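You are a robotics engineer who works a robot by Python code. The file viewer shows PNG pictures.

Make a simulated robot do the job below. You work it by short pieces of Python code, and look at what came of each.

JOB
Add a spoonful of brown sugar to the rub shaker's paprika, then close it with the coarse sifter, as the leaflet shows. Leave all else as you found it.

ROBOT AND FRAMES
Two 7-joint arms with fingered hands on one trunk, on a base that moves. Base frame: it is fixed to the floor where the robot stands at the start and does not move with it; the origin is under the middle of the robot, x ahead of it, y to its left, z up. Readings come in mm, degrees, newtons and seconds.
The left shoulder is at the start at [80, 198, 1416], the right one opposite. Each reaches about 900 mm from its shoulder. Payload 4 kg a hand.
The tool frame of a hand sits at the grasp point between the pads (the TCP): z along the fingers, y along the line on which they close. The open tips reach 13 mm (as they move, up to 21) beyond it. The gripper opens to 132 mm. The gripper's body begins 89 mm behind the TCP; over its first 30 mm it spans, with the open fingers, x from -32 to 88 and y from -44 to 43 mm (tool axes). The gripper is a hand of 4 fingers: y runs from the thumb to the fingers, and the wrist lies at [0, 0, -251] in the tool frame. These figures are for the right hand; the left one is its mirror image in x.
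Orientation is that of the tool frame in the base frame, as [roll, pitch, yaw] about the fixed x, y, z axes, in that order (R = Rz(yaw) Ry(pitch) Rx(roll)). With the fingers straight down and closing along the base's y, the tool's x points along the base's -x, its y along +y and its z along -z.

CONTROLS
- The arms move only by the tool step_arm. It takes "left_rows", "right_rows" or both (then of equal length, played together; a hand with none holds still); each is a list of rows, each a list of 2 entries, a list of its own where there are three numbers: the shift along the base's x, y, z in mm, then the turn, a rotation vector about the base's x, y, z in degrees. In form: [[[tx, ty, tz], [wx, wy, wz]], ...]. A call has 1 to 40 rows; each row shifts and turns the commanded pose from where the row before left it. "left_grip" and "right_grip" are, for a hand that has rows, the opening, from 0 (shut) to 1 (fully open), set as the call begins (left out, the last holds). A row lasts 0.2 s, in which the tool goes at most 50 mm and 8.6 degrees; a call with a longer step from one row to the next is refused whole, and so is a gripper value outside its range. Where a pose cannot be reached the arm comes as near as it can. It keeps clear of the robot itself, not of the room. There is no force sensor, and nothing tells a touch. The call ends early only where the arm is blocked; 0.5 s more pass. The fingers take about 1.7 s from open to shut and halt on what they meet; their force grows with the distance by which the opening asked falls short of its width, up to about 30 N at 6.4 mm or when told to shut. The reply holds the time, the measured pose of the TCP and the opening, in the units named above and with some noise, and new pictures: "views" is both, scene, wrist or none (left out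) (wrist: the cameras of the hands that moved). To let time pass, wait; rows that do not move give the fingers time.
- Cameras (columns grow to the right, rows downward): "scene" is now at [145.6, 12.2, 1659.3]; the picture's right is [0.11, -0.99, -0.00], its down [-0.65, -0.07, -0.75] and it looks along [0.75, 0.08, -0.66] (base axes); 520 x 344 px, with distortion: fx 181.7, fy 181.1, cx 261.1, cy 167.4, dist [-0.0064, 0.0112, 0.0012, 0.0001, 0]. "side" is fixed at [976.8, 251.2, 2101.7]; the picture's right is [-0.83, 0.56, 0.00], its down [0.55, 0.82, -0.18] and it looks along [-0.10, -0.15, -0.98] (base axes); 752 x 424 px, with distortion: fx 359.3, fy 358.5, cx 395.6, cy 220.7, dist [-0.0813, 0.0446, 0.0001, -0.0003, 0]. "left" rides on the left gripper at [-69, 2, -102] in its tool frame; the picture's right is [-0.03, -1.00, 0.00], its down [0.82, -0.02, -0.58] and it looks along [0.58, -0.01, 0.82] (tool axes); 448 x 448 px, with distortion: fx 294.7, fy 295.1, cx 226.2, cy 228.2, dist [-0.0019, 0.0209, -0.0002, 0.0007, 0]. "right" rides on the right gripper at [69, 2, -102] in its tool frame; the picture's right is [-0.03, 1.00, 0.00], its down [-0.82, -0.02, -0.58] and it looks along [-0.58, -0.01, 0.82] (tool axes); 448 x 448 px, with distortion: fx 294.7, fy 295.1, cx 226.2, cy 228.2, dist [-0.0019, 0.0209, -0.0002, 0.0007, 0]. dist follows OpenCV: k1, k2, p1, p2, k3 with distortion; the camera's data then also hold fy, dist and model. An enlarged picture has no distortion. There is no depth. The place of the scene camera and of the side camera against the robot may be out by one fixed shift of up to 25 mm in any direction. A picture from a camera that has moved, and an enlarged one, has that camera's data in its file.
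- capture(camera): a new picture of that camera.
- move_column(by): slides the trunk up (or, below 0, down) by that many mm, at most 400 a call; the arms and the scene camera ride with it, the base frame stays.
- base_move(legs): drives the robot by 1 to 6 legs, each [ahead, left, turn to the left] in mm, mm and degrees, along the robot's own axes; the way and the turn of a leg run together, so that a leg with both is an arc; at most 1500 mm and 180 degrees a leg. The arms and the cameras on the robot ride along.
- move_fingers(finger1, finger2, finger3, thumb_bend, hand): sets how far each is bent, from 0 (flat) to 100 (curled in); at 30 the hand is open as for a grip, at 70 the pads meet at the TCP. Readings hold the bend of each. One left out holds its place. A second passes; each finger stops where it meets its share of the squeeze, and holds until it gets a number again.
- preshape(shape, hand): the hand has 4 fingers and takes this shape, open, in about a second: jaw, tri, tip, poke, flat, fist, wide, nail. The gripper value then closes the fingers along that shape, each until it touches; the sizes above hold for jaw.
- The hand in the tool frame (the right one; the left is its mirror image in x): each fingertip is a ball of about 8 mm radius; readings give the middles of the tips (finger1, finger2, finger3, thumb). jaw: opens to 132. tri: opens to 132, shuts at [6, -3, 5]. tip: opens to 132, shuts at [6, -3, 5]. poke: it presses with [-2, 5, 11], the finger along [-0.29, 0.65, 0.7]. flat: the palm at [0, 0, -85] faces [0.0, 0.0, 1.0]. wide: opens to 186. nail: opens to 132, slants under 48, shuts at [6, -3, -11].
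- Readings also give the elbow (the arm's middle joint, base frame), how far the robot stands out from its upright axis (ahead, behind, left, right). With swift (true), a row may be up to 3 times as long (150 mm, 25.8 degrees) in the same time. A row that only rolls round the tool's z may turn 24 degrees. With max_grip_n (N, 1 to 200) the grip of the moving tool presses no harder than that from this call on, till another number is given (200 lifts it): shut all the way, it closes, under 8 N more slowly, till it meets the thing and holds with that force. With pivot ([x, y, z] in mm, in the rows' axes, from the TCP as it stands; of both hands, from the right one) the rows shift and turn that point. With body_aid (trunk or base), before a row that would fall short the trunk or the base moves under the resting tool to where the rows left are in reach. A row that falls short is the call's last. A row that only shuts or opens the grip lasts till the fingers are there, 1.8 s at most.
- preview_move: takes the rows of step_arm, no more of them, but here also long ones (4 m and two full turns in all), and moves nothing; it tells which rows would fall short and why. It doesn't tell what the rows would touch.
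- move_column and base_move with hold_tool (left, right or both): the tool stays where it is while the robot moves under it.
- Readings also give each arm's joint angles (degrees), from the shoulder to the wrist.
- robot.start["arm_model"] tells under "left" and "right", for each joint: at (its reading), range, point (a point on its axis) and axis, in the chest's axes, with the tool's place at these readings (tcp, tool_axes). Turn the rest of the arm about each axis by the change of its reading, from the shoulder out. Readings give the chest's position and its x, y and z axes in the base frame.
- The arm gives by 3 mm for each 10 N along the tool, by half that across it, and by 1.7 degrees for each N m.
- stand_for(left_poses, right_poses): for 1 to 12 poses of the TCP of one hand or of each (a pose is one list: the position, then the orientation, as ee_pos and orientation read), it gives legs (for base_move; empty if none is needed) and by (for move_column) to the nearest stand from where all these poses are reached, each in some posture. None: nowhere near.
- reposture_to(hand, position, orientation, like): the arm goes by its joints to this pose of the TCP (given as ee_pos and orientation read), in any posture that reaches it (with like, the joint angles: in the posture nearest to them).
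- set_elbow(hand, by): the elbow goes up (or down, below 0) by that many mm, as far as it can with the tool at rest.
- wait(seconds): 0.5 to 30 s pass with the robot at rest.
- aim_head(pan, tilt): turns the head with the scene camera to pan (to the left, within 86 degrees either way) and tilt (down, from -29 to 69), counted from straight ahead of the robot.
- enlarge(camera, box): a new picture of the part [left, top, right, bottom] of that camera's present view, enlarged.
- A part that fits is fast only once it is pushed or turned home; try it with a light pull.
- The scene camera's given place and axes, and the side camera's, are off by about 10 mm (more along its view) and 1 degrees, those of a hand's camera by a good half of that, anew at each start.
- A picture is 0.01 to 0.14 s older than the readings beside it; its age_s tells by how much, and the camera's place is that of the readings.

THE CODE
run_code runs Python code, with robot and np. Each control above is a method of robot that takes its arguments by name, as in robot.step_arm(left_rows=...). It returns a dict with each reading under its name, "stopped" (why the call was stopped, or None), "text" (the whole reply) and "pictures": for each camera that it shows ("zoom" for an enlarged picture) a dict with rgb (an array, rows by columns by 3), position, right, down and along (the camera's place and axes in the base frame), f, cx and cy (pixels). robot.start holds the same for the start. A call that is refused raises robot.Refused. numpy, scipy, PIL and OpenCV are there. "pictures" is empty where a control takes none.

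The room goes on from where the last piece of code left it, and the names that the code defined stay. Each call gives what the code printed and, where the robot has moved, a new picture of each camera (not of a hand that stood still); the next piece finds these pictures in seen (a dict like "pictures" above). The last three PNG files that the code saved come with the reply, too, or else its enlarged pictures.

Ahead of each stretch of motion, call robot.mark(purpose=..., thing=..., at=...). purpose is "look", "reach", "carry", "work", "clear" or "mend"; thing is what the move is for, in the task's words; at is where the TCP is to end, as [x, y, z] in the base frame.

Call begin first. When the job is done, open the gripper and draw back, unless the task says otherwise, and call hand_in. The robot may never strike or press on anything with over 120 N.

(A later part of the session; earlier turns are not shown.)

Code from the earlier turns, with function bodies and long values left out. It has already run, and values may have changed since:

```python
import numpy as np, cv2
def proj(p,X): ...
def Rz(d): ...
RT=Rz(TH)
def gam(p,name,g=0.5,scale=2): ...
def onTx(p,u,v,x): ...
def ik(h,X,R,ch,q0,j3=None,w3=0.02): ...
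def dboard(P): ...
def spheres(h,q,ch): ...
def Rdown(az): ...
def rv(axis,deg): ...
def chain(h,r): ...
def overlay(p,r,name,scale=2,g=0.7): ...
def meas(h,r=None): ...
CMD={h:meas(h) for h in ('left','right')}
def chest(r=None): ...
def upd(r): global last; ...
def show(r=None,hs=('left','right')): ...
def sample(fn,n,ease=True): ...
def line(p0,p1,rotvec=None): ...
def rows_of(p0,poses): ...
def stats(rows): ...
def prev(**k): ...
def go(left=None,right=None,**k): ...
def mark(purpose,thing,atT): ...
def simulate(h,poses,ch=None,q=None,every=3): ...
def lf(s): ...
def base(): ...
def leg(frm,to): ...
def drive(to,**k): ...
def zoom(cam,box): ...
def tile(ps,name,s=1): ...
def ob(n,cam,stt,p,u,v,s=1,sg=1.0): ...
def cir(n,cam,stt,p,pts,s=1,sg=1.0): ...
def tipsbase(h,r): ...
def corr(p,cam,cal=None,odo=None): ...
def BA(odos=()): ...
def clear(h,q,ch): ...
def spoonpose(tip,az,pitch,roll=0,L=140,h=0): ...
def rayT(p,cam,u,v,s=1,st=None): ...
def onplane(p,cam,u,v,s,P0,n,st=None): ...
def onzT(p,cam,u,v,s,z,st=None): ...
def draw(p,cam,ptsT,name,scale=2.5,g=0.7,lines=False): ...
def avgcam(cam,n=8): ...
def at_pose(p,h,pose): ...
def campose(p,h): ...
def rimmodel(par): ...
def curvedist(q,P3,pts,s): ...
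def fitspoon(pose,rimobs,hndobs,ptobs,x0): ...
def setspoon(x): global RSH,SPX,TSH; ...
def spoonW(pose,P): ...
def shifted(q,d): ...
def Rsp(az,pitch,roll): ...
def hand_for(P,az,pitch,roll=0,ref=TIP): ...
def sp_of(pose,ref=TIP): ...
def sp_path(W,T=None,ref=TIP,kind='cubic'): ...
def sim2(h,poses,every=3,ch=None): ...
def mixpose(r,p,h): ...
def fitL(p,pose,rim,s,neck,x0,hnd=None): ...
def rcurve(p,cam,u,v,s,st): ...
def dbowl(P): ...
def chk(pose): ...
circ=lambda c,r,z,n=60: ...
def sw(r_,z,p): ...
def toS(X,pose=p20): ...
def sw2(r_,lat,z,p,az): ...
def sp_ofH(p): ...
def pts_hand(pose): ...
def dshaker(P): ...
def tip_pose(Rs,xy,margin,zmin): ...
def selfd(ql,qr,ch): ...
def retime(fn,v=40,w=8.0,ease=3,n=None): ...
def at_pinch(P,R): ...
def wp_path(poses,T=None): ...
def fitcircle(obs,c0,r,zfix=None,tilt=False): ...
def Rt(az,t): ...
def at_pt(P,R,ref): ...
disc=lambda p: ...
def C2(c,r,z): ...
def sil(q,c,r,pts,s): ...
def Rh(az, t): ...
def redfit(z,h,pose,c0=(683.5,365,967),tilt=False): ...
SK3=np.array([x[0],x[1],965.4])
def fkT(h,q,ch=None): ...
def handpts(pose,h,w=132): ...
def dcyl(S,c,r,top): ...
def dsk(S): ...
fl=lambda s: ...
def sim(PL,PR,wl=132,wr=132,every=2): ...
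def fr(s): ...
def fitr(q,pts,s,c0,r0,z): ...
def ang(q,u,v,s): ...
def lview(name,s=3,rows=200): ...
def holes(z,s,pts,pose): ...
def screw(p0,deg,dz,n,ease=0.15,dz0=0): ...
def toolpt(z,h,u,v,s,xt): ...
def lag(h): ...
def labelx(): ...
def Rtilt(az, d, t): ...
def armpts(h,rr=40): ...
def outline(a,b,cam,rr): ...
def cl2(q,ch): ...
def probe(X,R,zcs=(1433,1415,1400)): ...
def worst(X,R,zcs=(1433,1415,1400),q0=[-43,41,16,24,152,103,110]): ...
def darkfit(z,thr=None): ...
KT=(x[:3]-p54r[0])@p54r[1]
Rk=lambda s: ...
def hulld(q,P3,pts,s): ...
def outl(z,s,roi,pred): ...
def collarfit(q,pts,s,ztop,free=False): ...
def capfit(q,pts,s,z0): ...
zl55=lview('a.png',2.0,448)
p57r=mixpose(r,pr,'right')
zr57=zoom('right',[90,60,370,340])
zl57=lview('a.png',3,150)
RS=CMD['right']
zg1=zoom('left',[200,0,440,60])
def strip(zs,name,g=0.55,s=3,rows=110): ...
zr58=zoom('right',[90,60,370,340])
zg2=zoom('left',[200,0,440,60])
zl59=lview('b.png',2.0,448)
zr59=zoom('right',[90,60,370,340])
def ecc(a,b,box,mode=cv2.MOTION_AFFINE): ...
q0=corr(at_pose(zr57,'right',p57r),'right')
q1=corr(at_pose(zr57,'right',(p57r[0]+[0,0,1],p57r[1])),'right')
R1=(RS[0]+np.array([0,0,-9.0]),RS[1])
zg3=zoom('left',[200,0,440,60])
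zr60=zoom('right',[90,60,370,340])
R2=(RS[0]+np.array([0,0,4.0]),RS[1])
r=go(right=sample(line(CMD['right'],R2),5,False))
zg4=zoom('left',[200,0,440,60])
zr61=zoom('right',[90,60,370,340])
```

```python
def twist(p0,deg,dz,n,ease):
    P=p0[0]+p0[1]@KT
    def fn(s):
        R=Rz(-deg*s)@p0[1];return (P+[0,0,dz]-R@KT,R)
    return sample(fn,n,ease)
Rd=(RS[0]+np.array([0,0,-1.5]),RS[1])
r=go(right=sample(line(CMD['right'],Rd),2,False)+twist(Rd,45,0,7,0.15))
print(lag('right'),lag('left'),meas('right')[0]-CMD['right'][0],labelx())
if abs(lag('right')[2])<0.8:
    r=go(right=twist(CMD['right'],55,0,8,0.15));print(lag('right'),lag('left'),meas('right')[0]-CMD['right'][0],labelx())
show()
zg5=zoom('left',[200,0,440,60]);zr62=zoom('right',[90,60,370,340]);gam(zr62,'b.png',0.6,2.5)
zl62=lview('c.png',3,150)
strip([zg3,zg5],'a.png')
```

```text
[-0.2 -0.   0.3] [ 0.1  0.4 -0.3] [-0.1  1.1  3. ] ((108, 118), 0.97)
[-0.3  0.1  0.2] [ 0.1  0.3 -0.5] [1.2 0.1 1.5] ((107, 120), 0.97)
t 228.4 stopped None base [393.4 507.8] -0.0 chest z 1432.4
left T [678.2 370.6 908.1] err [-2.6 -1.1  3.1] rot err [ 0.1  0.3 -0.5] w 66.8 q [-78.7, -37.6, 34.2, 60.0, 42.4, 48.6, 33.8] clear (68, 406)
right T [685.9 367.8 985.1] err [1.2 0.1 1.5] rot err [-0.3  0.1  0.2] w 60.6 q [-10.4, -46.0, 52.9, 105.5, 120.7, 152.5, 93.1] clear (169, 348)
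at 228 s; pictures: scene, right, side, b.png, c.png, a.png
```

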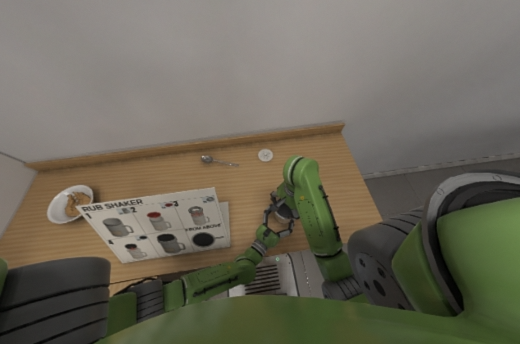

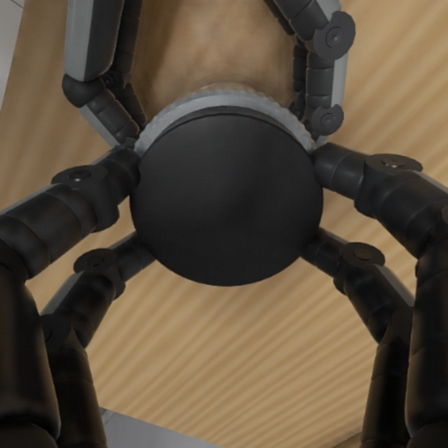

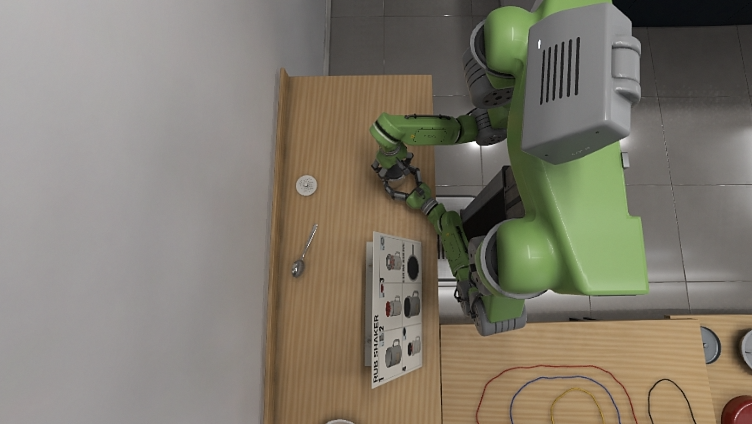

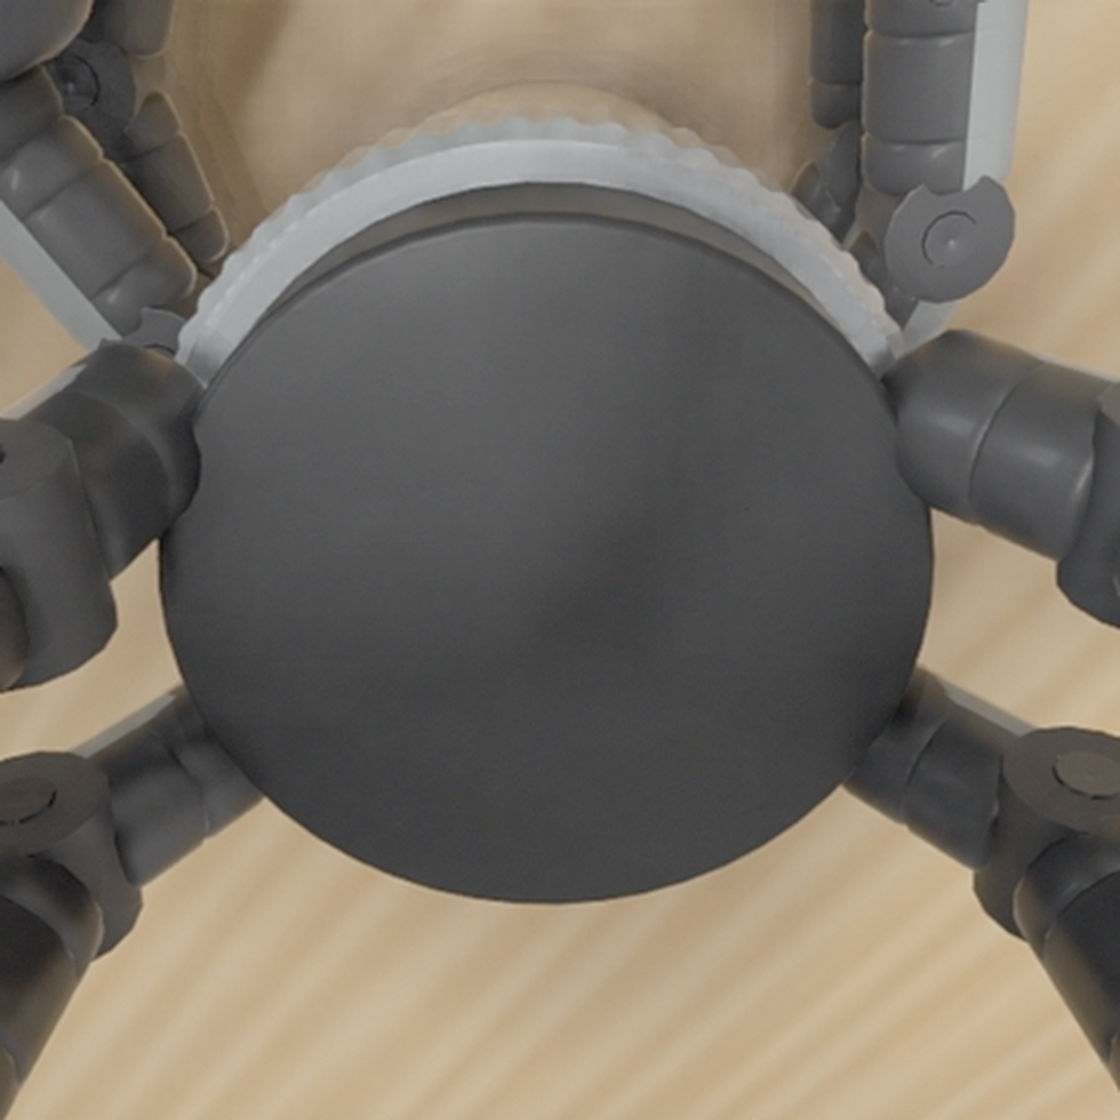

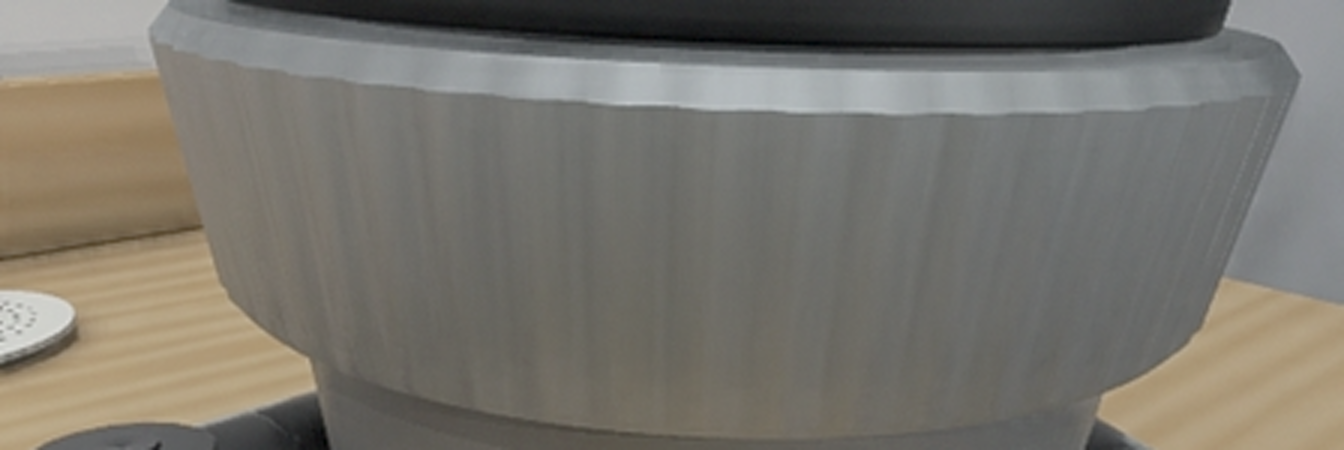

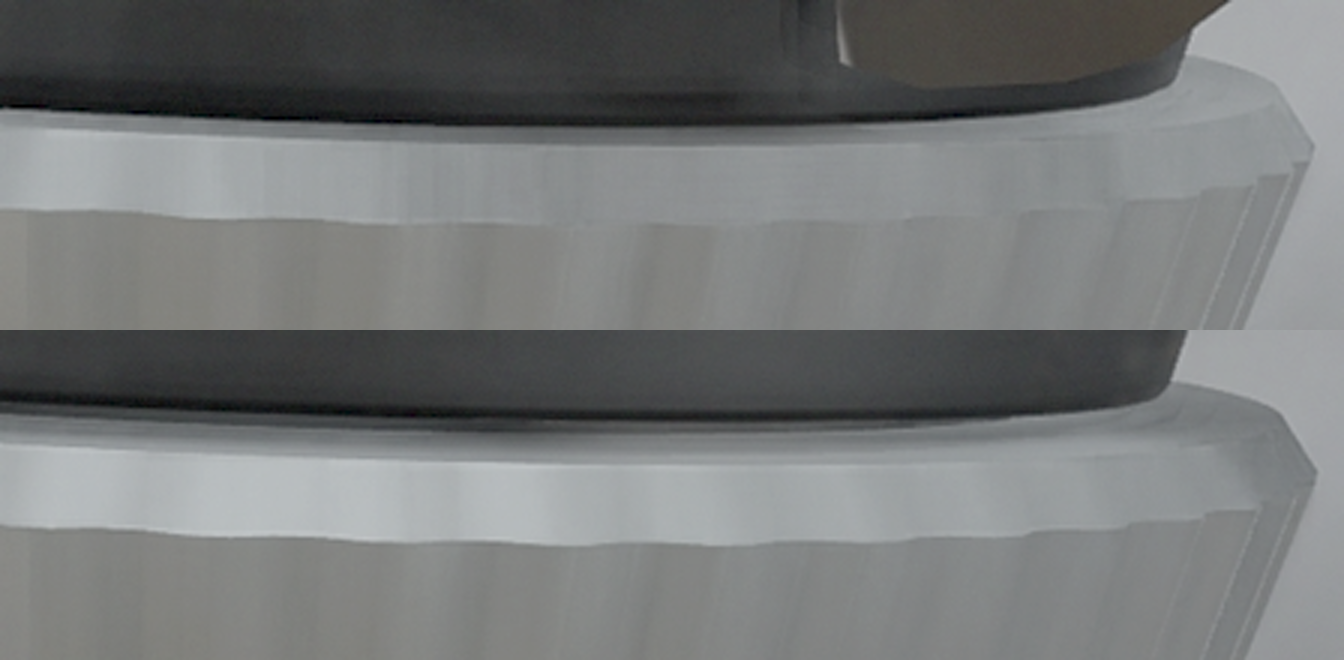

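```python
L0=CMD['left'];R0=CMD['right']
Le=(np.array([628,440,1065.]),Rh(-42,22));Re=(np.array([770,200,1050.]),Rz(-15)@R0[1])
fl=wp_path([L0,(L0[0]-22*L0[1][:,2]+[0,0,22],L0[1]),(np.array([645,412,990.]),Rh(-44,12)),Le])
fr=wp_path([R0,(R0[0]+[3,-2,35],R0[1]),(np.array([715,315,1040.]),Rz(-5)@R0[1]),Re])
n=16
PR=retime(fr,n=13,ease=4);PR=PR+[PR[-1]]*(n-13)
PL=retime(fl,n=13,ease=4);PL=[L0]*(n-13)+PL
def dsk(S): return round(min(dcyl(S,SK3,39,968),dcyl(S[S[:,2]>940],SK3,44,971) if (S[:,2]>940).any() else 99,dcyl(S[S[:,2]>955],SK3,38,985) if (S[:,2]>955).any() else 99,dcyl(S,SK3+[-6,-60,0],16,940)))
sim(PL,PR,132,100,every=1);prev(left=PL,right=PR)
```

```text
0 L [681. 372. 905.] [-78, -40, 43, 51, 38, 51, 38] 0 64 19 R [685. 368. 987.] [-10, -64, 78, 88, 136, 132, 108] 0 169 166 7 (44, 33) 38
1 L [681. 372. 905.] [-78, -40, 43, 51, 38, 51, 38] 0 64 19 R [685. 368. 996.] [-10, -64, 79, 89, 134, 135, 106] 0 170 167 10 (49, 33) 47
2 L [681. 372. 905.] [-78, -40, 43, 51, 38, 51, 38] 0 64 19 R [ 686.  367. 1012.] [-10, -64, 80, 91, 131, 140, 102] 0 173 170 18 (59, 33) 60
3 L [680. 373. 907.] [-78, -41, 43, 51, 39, 51, 37] 0 65 20 R [ 693.  357. 1030.] [-7, -64, 83, 91, 126, 146, 97] 0 183 180 34 (79, 33) 77
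4 L [676. 377. 912.] [-79, -43, 44, 52, 40, 51, 36] 0 68 23 R [ 704.  336. 1038.] [-2, -60, 82, 90, 121, 152, 88] 0 199 197 43 (102, 33) 84
5 L [670. 383. 922.] [-81, -46, 46, 54, 43, 52, 33] 0 70 22 R [ 716.  314. 1040.] [3, -56, 81, 89, 117, 157, 81] 0 217 215 51 (115, 32) 84
6 L [662. 391. 936.] [-84, -51, 50, 58, 48, 53, 28] 0 76 22 R [ 727.  291. 1042.] [8, -52, 80, 87, 112, 162, 74] 0 236 235 62 (131, 31) 92
7 L [655. 399. 953.] [-87, -57, 54, 62, 55, 53, 22] 0 84 25 R [ 738.  269. 1044.] [12, -49, 82, 82, 112, 162, 71] 0 256 256 78 (149, 29) 106
8 L [649. 406. 971.] [-89, -64, 59, 67, 62, 53, 15] 0 92 31 R [ 749.  246. 1046.] [16, -46, 83, 78, 112, 162, 69] 0 277 278 96 (157, 28) 126
9 L [645. 412. 990.] [-91, -64, 52, 80, 72, 53, 4] 0 99 35 R [ 758.  226. 1048.] [19, -43, 83, 74, 112, 162, 68] 0 296 297 113 (145, 25) 147
10 L [ 641.  419. 1009.] [-93, -64, 47, 92, 81, 55, -7] 0 105 43 R [ 765.  211. 1049.] [21, -40, 84, 71, 112, 162, 67] 0 310 312 125 (136, 21) 164
11 L [ 637.  426. 1028.] [-95, -64, 42, 102, 88, 59, -17] 0 113 54 R [ 769.  203. 1050.] [22, -39, 83, 69, 112, 162, 67] 0 319 321 131 (129, 18) 179
12 L [ 633.  432. 1044.] [-96, -64, 40, 109, 93, 63, -25] 0 120 66 R [ 770.  200. 1050.] [23, -38, 83, 69, 112, 162, 66] 0 321 324 133 (126, 15) 183
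13 L [ 630.  436. 1056.] [-97, -64, 38, 114, 96, 66, -30] 0 124 75 R [ 770.  200. 1050.] [23, -38, 83, 69, 112, 162, 66] 0 321 324 133 (124, 13) 182
14 L [ 629.  439. 1063.] [-98, -64, 37, 117, 97, 68, -33] 0 126 81 R [ 770.  200. 1050.] [23, -38, 83, 69, 112, 162, 66] 0 321 324 133 (123, 12) 181
15 L [ 628.  440. 1065.] [-98, -64, 37, 118, 97, 69, -34] 0 126 83 R [ 770.  200. 1050.] [23, -38, 83, 69, 112, 162, 66] 0 321 324 133 (123, 12) 181
[(16, np.float64(20.4), np.float64(2.6)), (16, np.float64(25.3), np.float64(2.0))]
right hand would fall short: row 7, 8, 9, 10, 11, 12, 13 (row 7: the arm would meet the robot's body; short by 11.0 mm and 1.0 degrees; another posture of the arm reaches the last pose; with body_aid the robot looks for a place from which the rows are in reach)
left fingertips at the last pose, as now bent (base frame): [[810.0, 20.0, 1083.0], [806.0, 33.0, 1049.0], [725.0, 12.0, 1050.0], [728.0, -1.0, 1084.0]]
right fingertips at the last pose, as now bent (base frame): [[793.0, -249.0, 1047.0], [784.0, -283.0, 1044.0], [711.0, -266.0, 1044.0], [719.0, -230.0, 1048.0]]
at 228 s; pictures: scene, side
```

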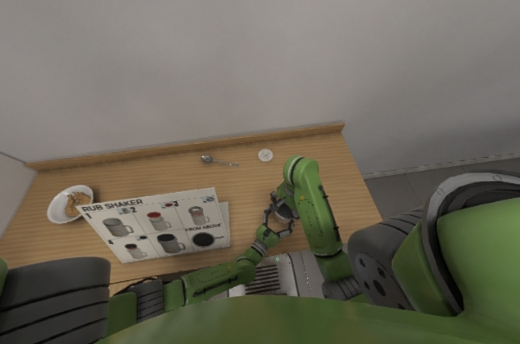

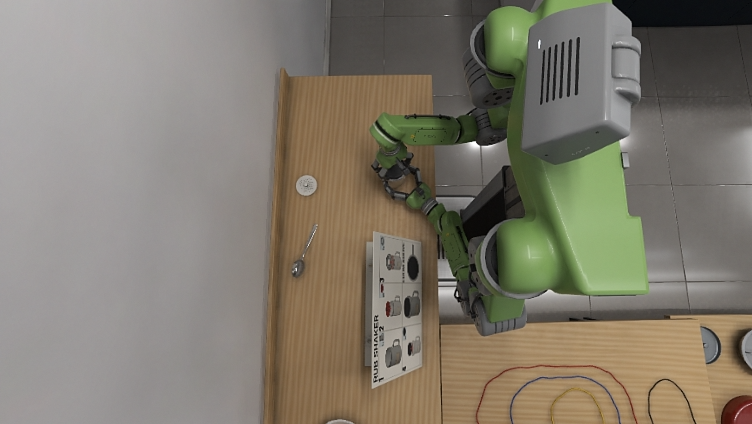

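```python
Rr=lambda a,t:rv([0,1,0],-t)@Rz(a)@R0[1]
fr=wp_path([R0,(R0[0]+[5,0,35],R0[1]),(np.array([750,345,1048.]),Rr(-3,7)),(np.array([850,270,1075.]),Rr(-12,18))])
PR=retime(fr,n=13,ease=4);PR=PR+[PR[-1]]*(n-13)
Le=(np.array([630,442,1060.]),Rh(-45,22))
fl=wp_path([L0,(L0[0]-20*L0[1][:,2]+[0,0,22],L0[1]),(np.array([648,410,990.]),Rh(-45,12)),Le])
PL=retime(fl,n=13,ease=4);PL=[L0]*(n-13)+PL
sim(PL,PR,132,100,every=3)
t=robot.preview_move(left_rows=rows_of(L0,PL),right_rows=rows_of(R0,PR))['text'];print(t[:300])
if t.startswith('every row'):
    mark('clear','rub shaker',PR[-1][0])
    r=go(left=[L0],right=[R0],left_grip=1.0,right_grip=0.75)
    print(r['left_gripper_width'],r['right_gripper_width'])
    r=go(left=PL,right=PR,left_grip=1.0,right_grip=1.0,views='both');show()
```

```text
0 L [681. 372. 905.] [-78, -40, 43, 51, 38, 51, 38] 0 64 19 R [685. 368. 987.] [-10, -64, 78, 88, 136, 132, 108] 0 169 166 7 (44, 33) 38
3 L [680. 373. 907.] [-78, -41, 43, 51, 39, 51, 37] 0 65 20 R [ 700.  365. 1032.] [-9, -64, 83, 91, 128, 143, 100] 0 175 172 32 (79, 33) 73
6 L [663. 389. 936.] [-83, -51, 50, 58, 47, 52, 29] 0 76 21 R [ 770.  335. 1052.] [-1, -50, 79, 87, 129, 143, 96] 0 193 192 45 (133, 32) 107
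9 L [648. 410. 990.] [-88, -64, 52, 80, 71, 49, 6] 0 96 33 R [ 829.  290. 1068.] [8, -39, 76, 84, 134, 138, 97] 0 238 241 94 (133, 28) 166
12 L [ 635.  432. 1041.] [-91, -64, 37, 111, 96, 55, -24] 0 112 64 R [ 850.  270. 1075.] [11, -35, 74, 82, 137, 135, 98] 0 260 264 120 (117, 24) 181
15 L [ 630.  442. 1060.] [-93, -64, 33, 120, 102, 59, -33] 0 119 81 R [ 850.  270. 1075.] [11, -35, 74, 82, 137, 135, 98] 0 260 264 120 (118, 22) 180
every row is in reach
left fingertips at the last pose, as now bent (base frame): [[812.0, 19.0, 1078.0], [809.0, 32.0, 1045.0], [727.0, 15.0, 1045.0], [730.0, 2.0, 1079.0]]
right fingertips at the last pose, as now bent (base frame): [[898.0, -232.0, 1081.0], [890.0, -267.0, 1082.0], [820.0, -256.0
131.7 98.5
t 234.9 stopped None base [393.4 507.8] -0.0 chest z 1430.9
left T [ 628.6  441.2 1063.5] err [-1.4 -0.8  3.5] rot err [ 0.2  0.1 -0. ] w 131.7 q [-94.5, -67.6, 38.8, 117.3, 100.8, 61.2, -32.9] clear (122, 453)
right T [ 851.5  271.2 1075.5] err [1.5 1.2 0.5] rot err [-0.1  0.2 -0.1] w 131.3 q [10.7, -29.3, 65.3, 89.2, 132.0, 142.6, 93.5] clear (259, 216)
at 235 s; pictures: scene, right, left, side
```

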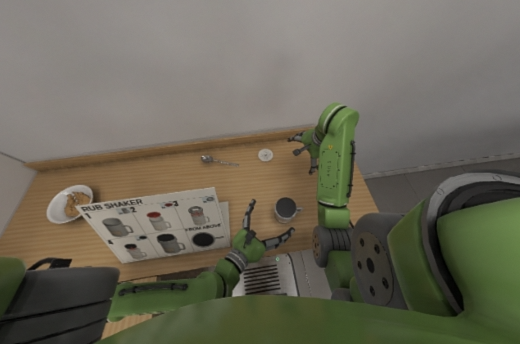

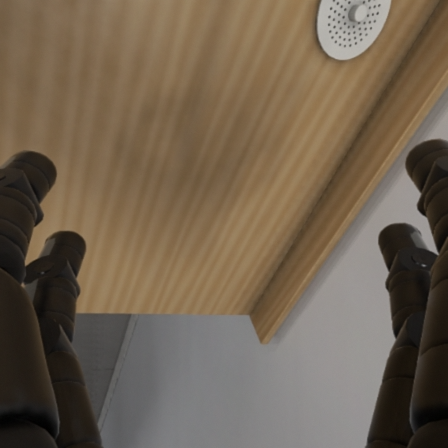

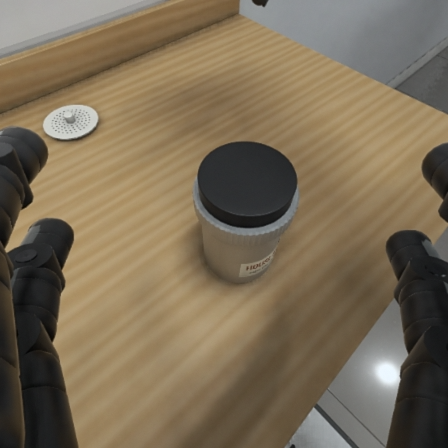

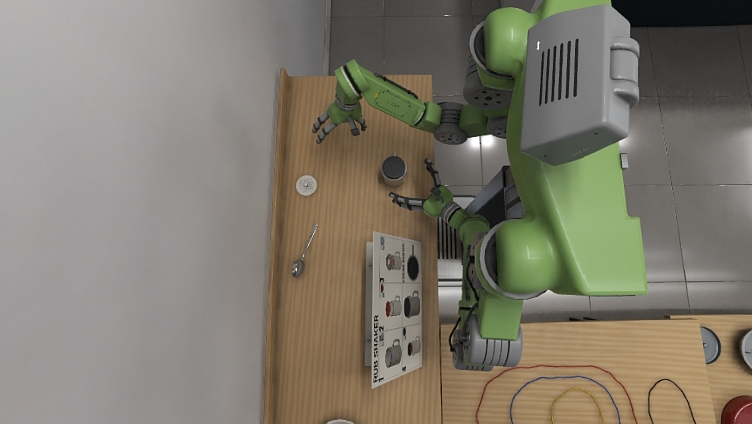

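```python
z=zoom('left',[170,130,325,295]);gam(z,'a.png',0.7,2)
z=zoom('side',[270,140,450,424]);gam(z,'b.png',0.9,2.2)
z=zoom('scene',[20,130,320,280]);gam(z,'c.png',0.8,2.2)
```

```text
at 235 s; pictures: a.png, b.png, c.png
```

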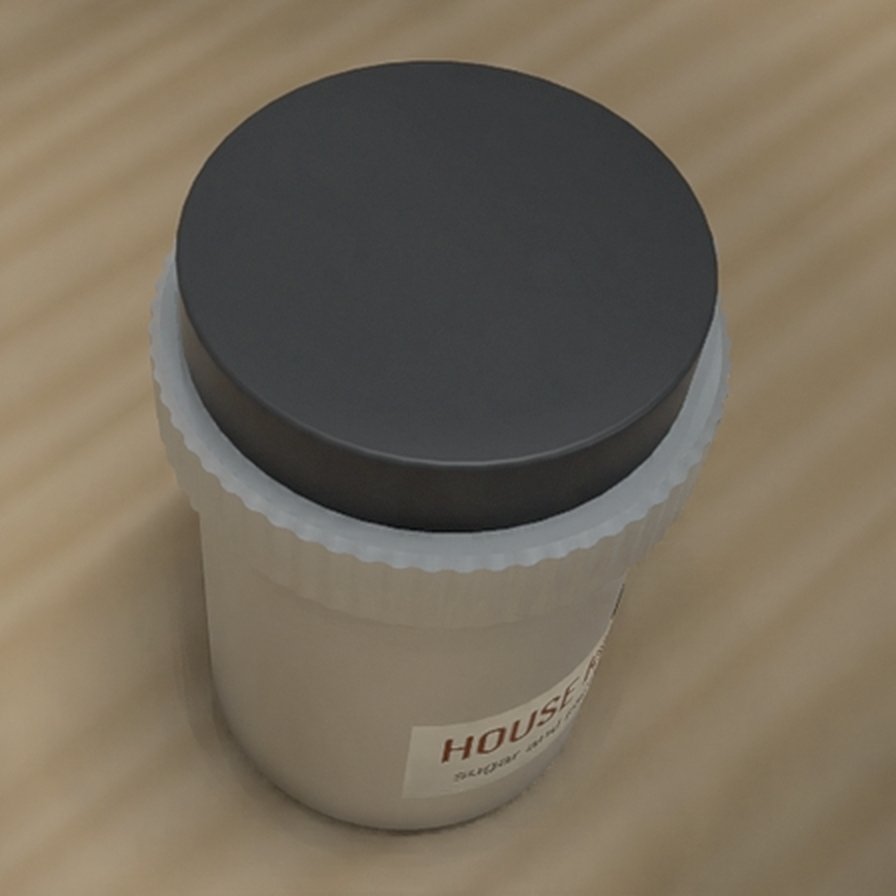

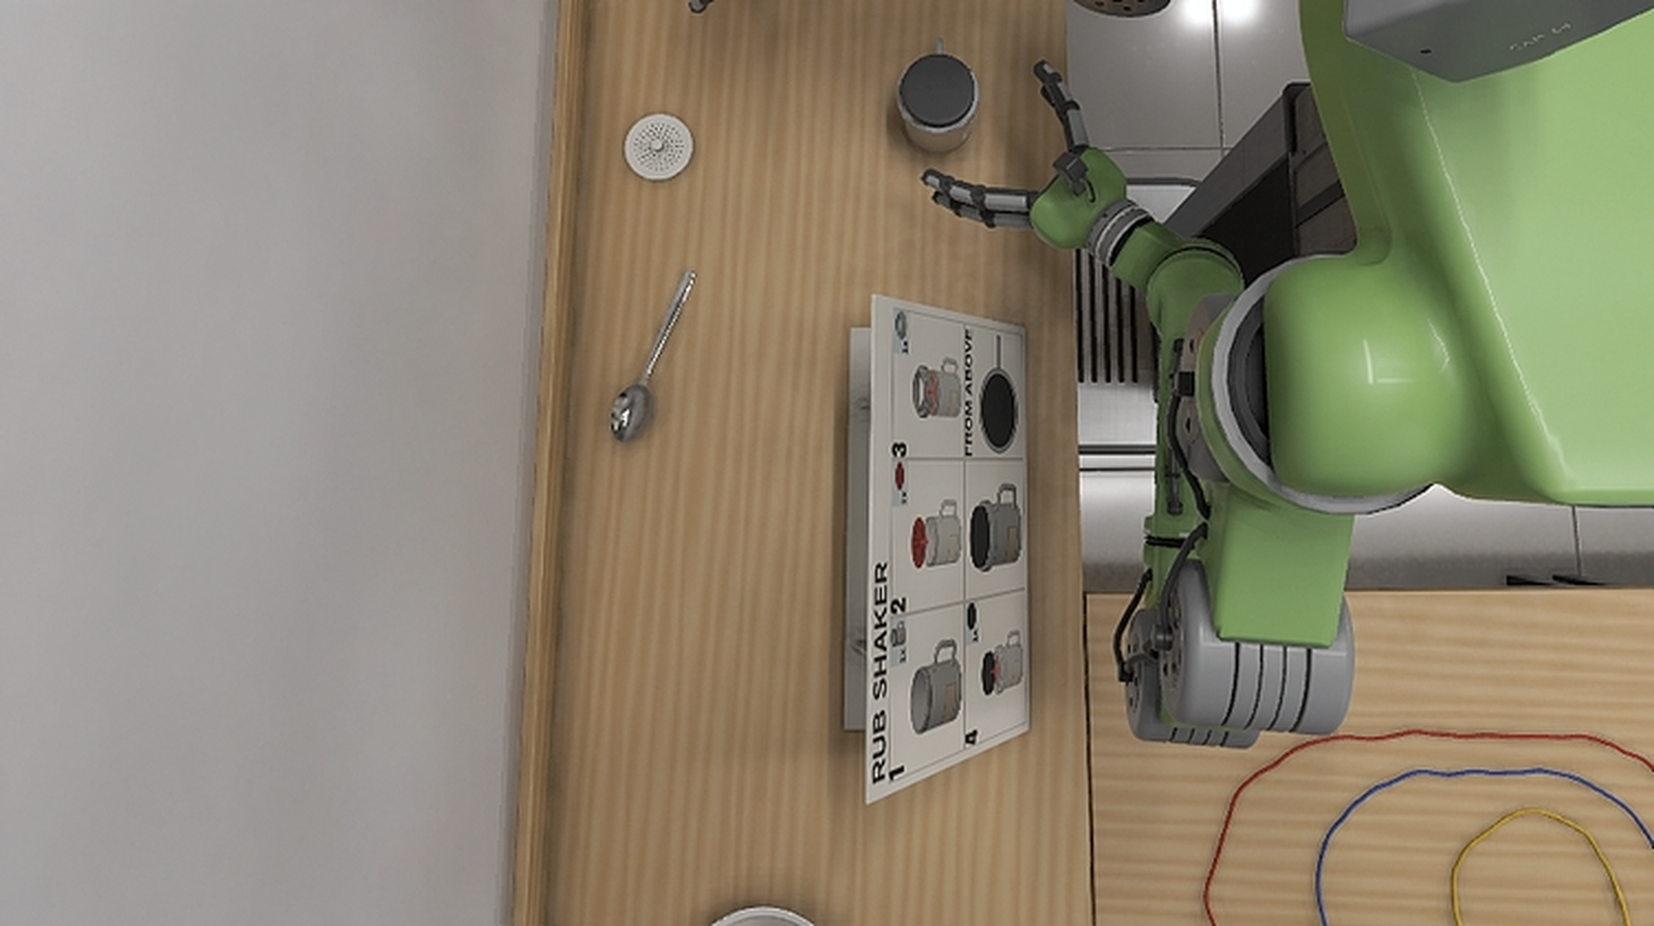

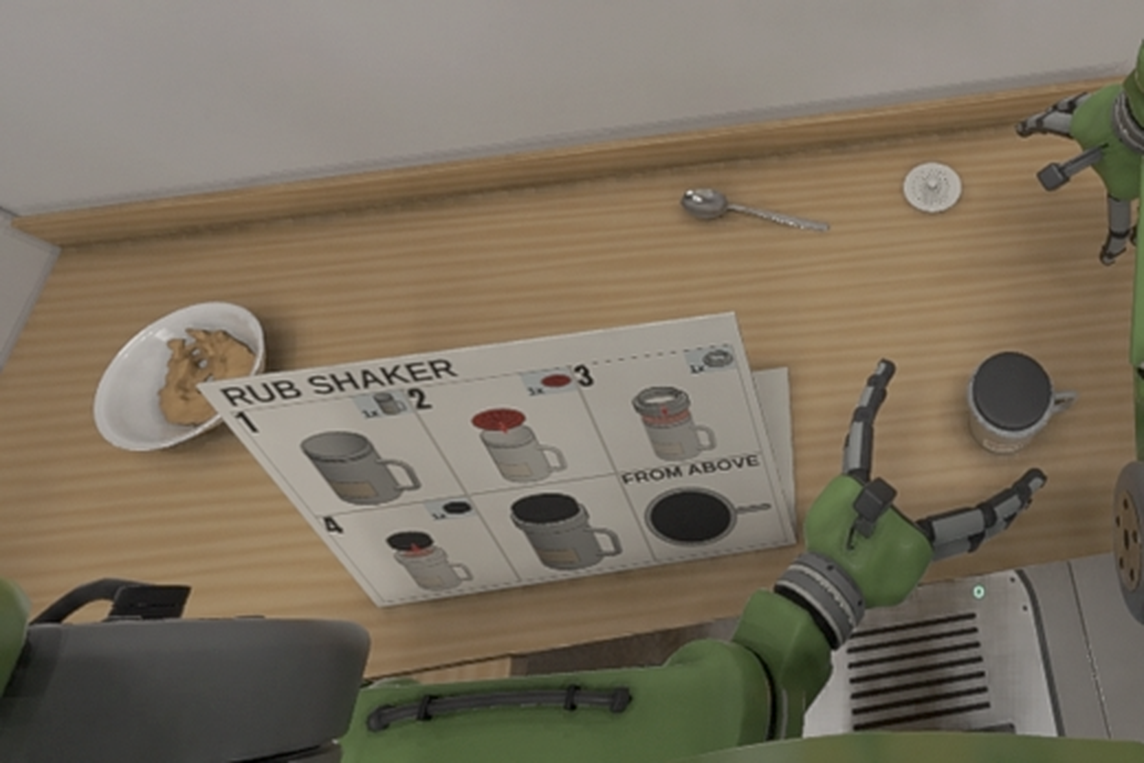

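Request:
hand_in()

```text
Handed in.
```

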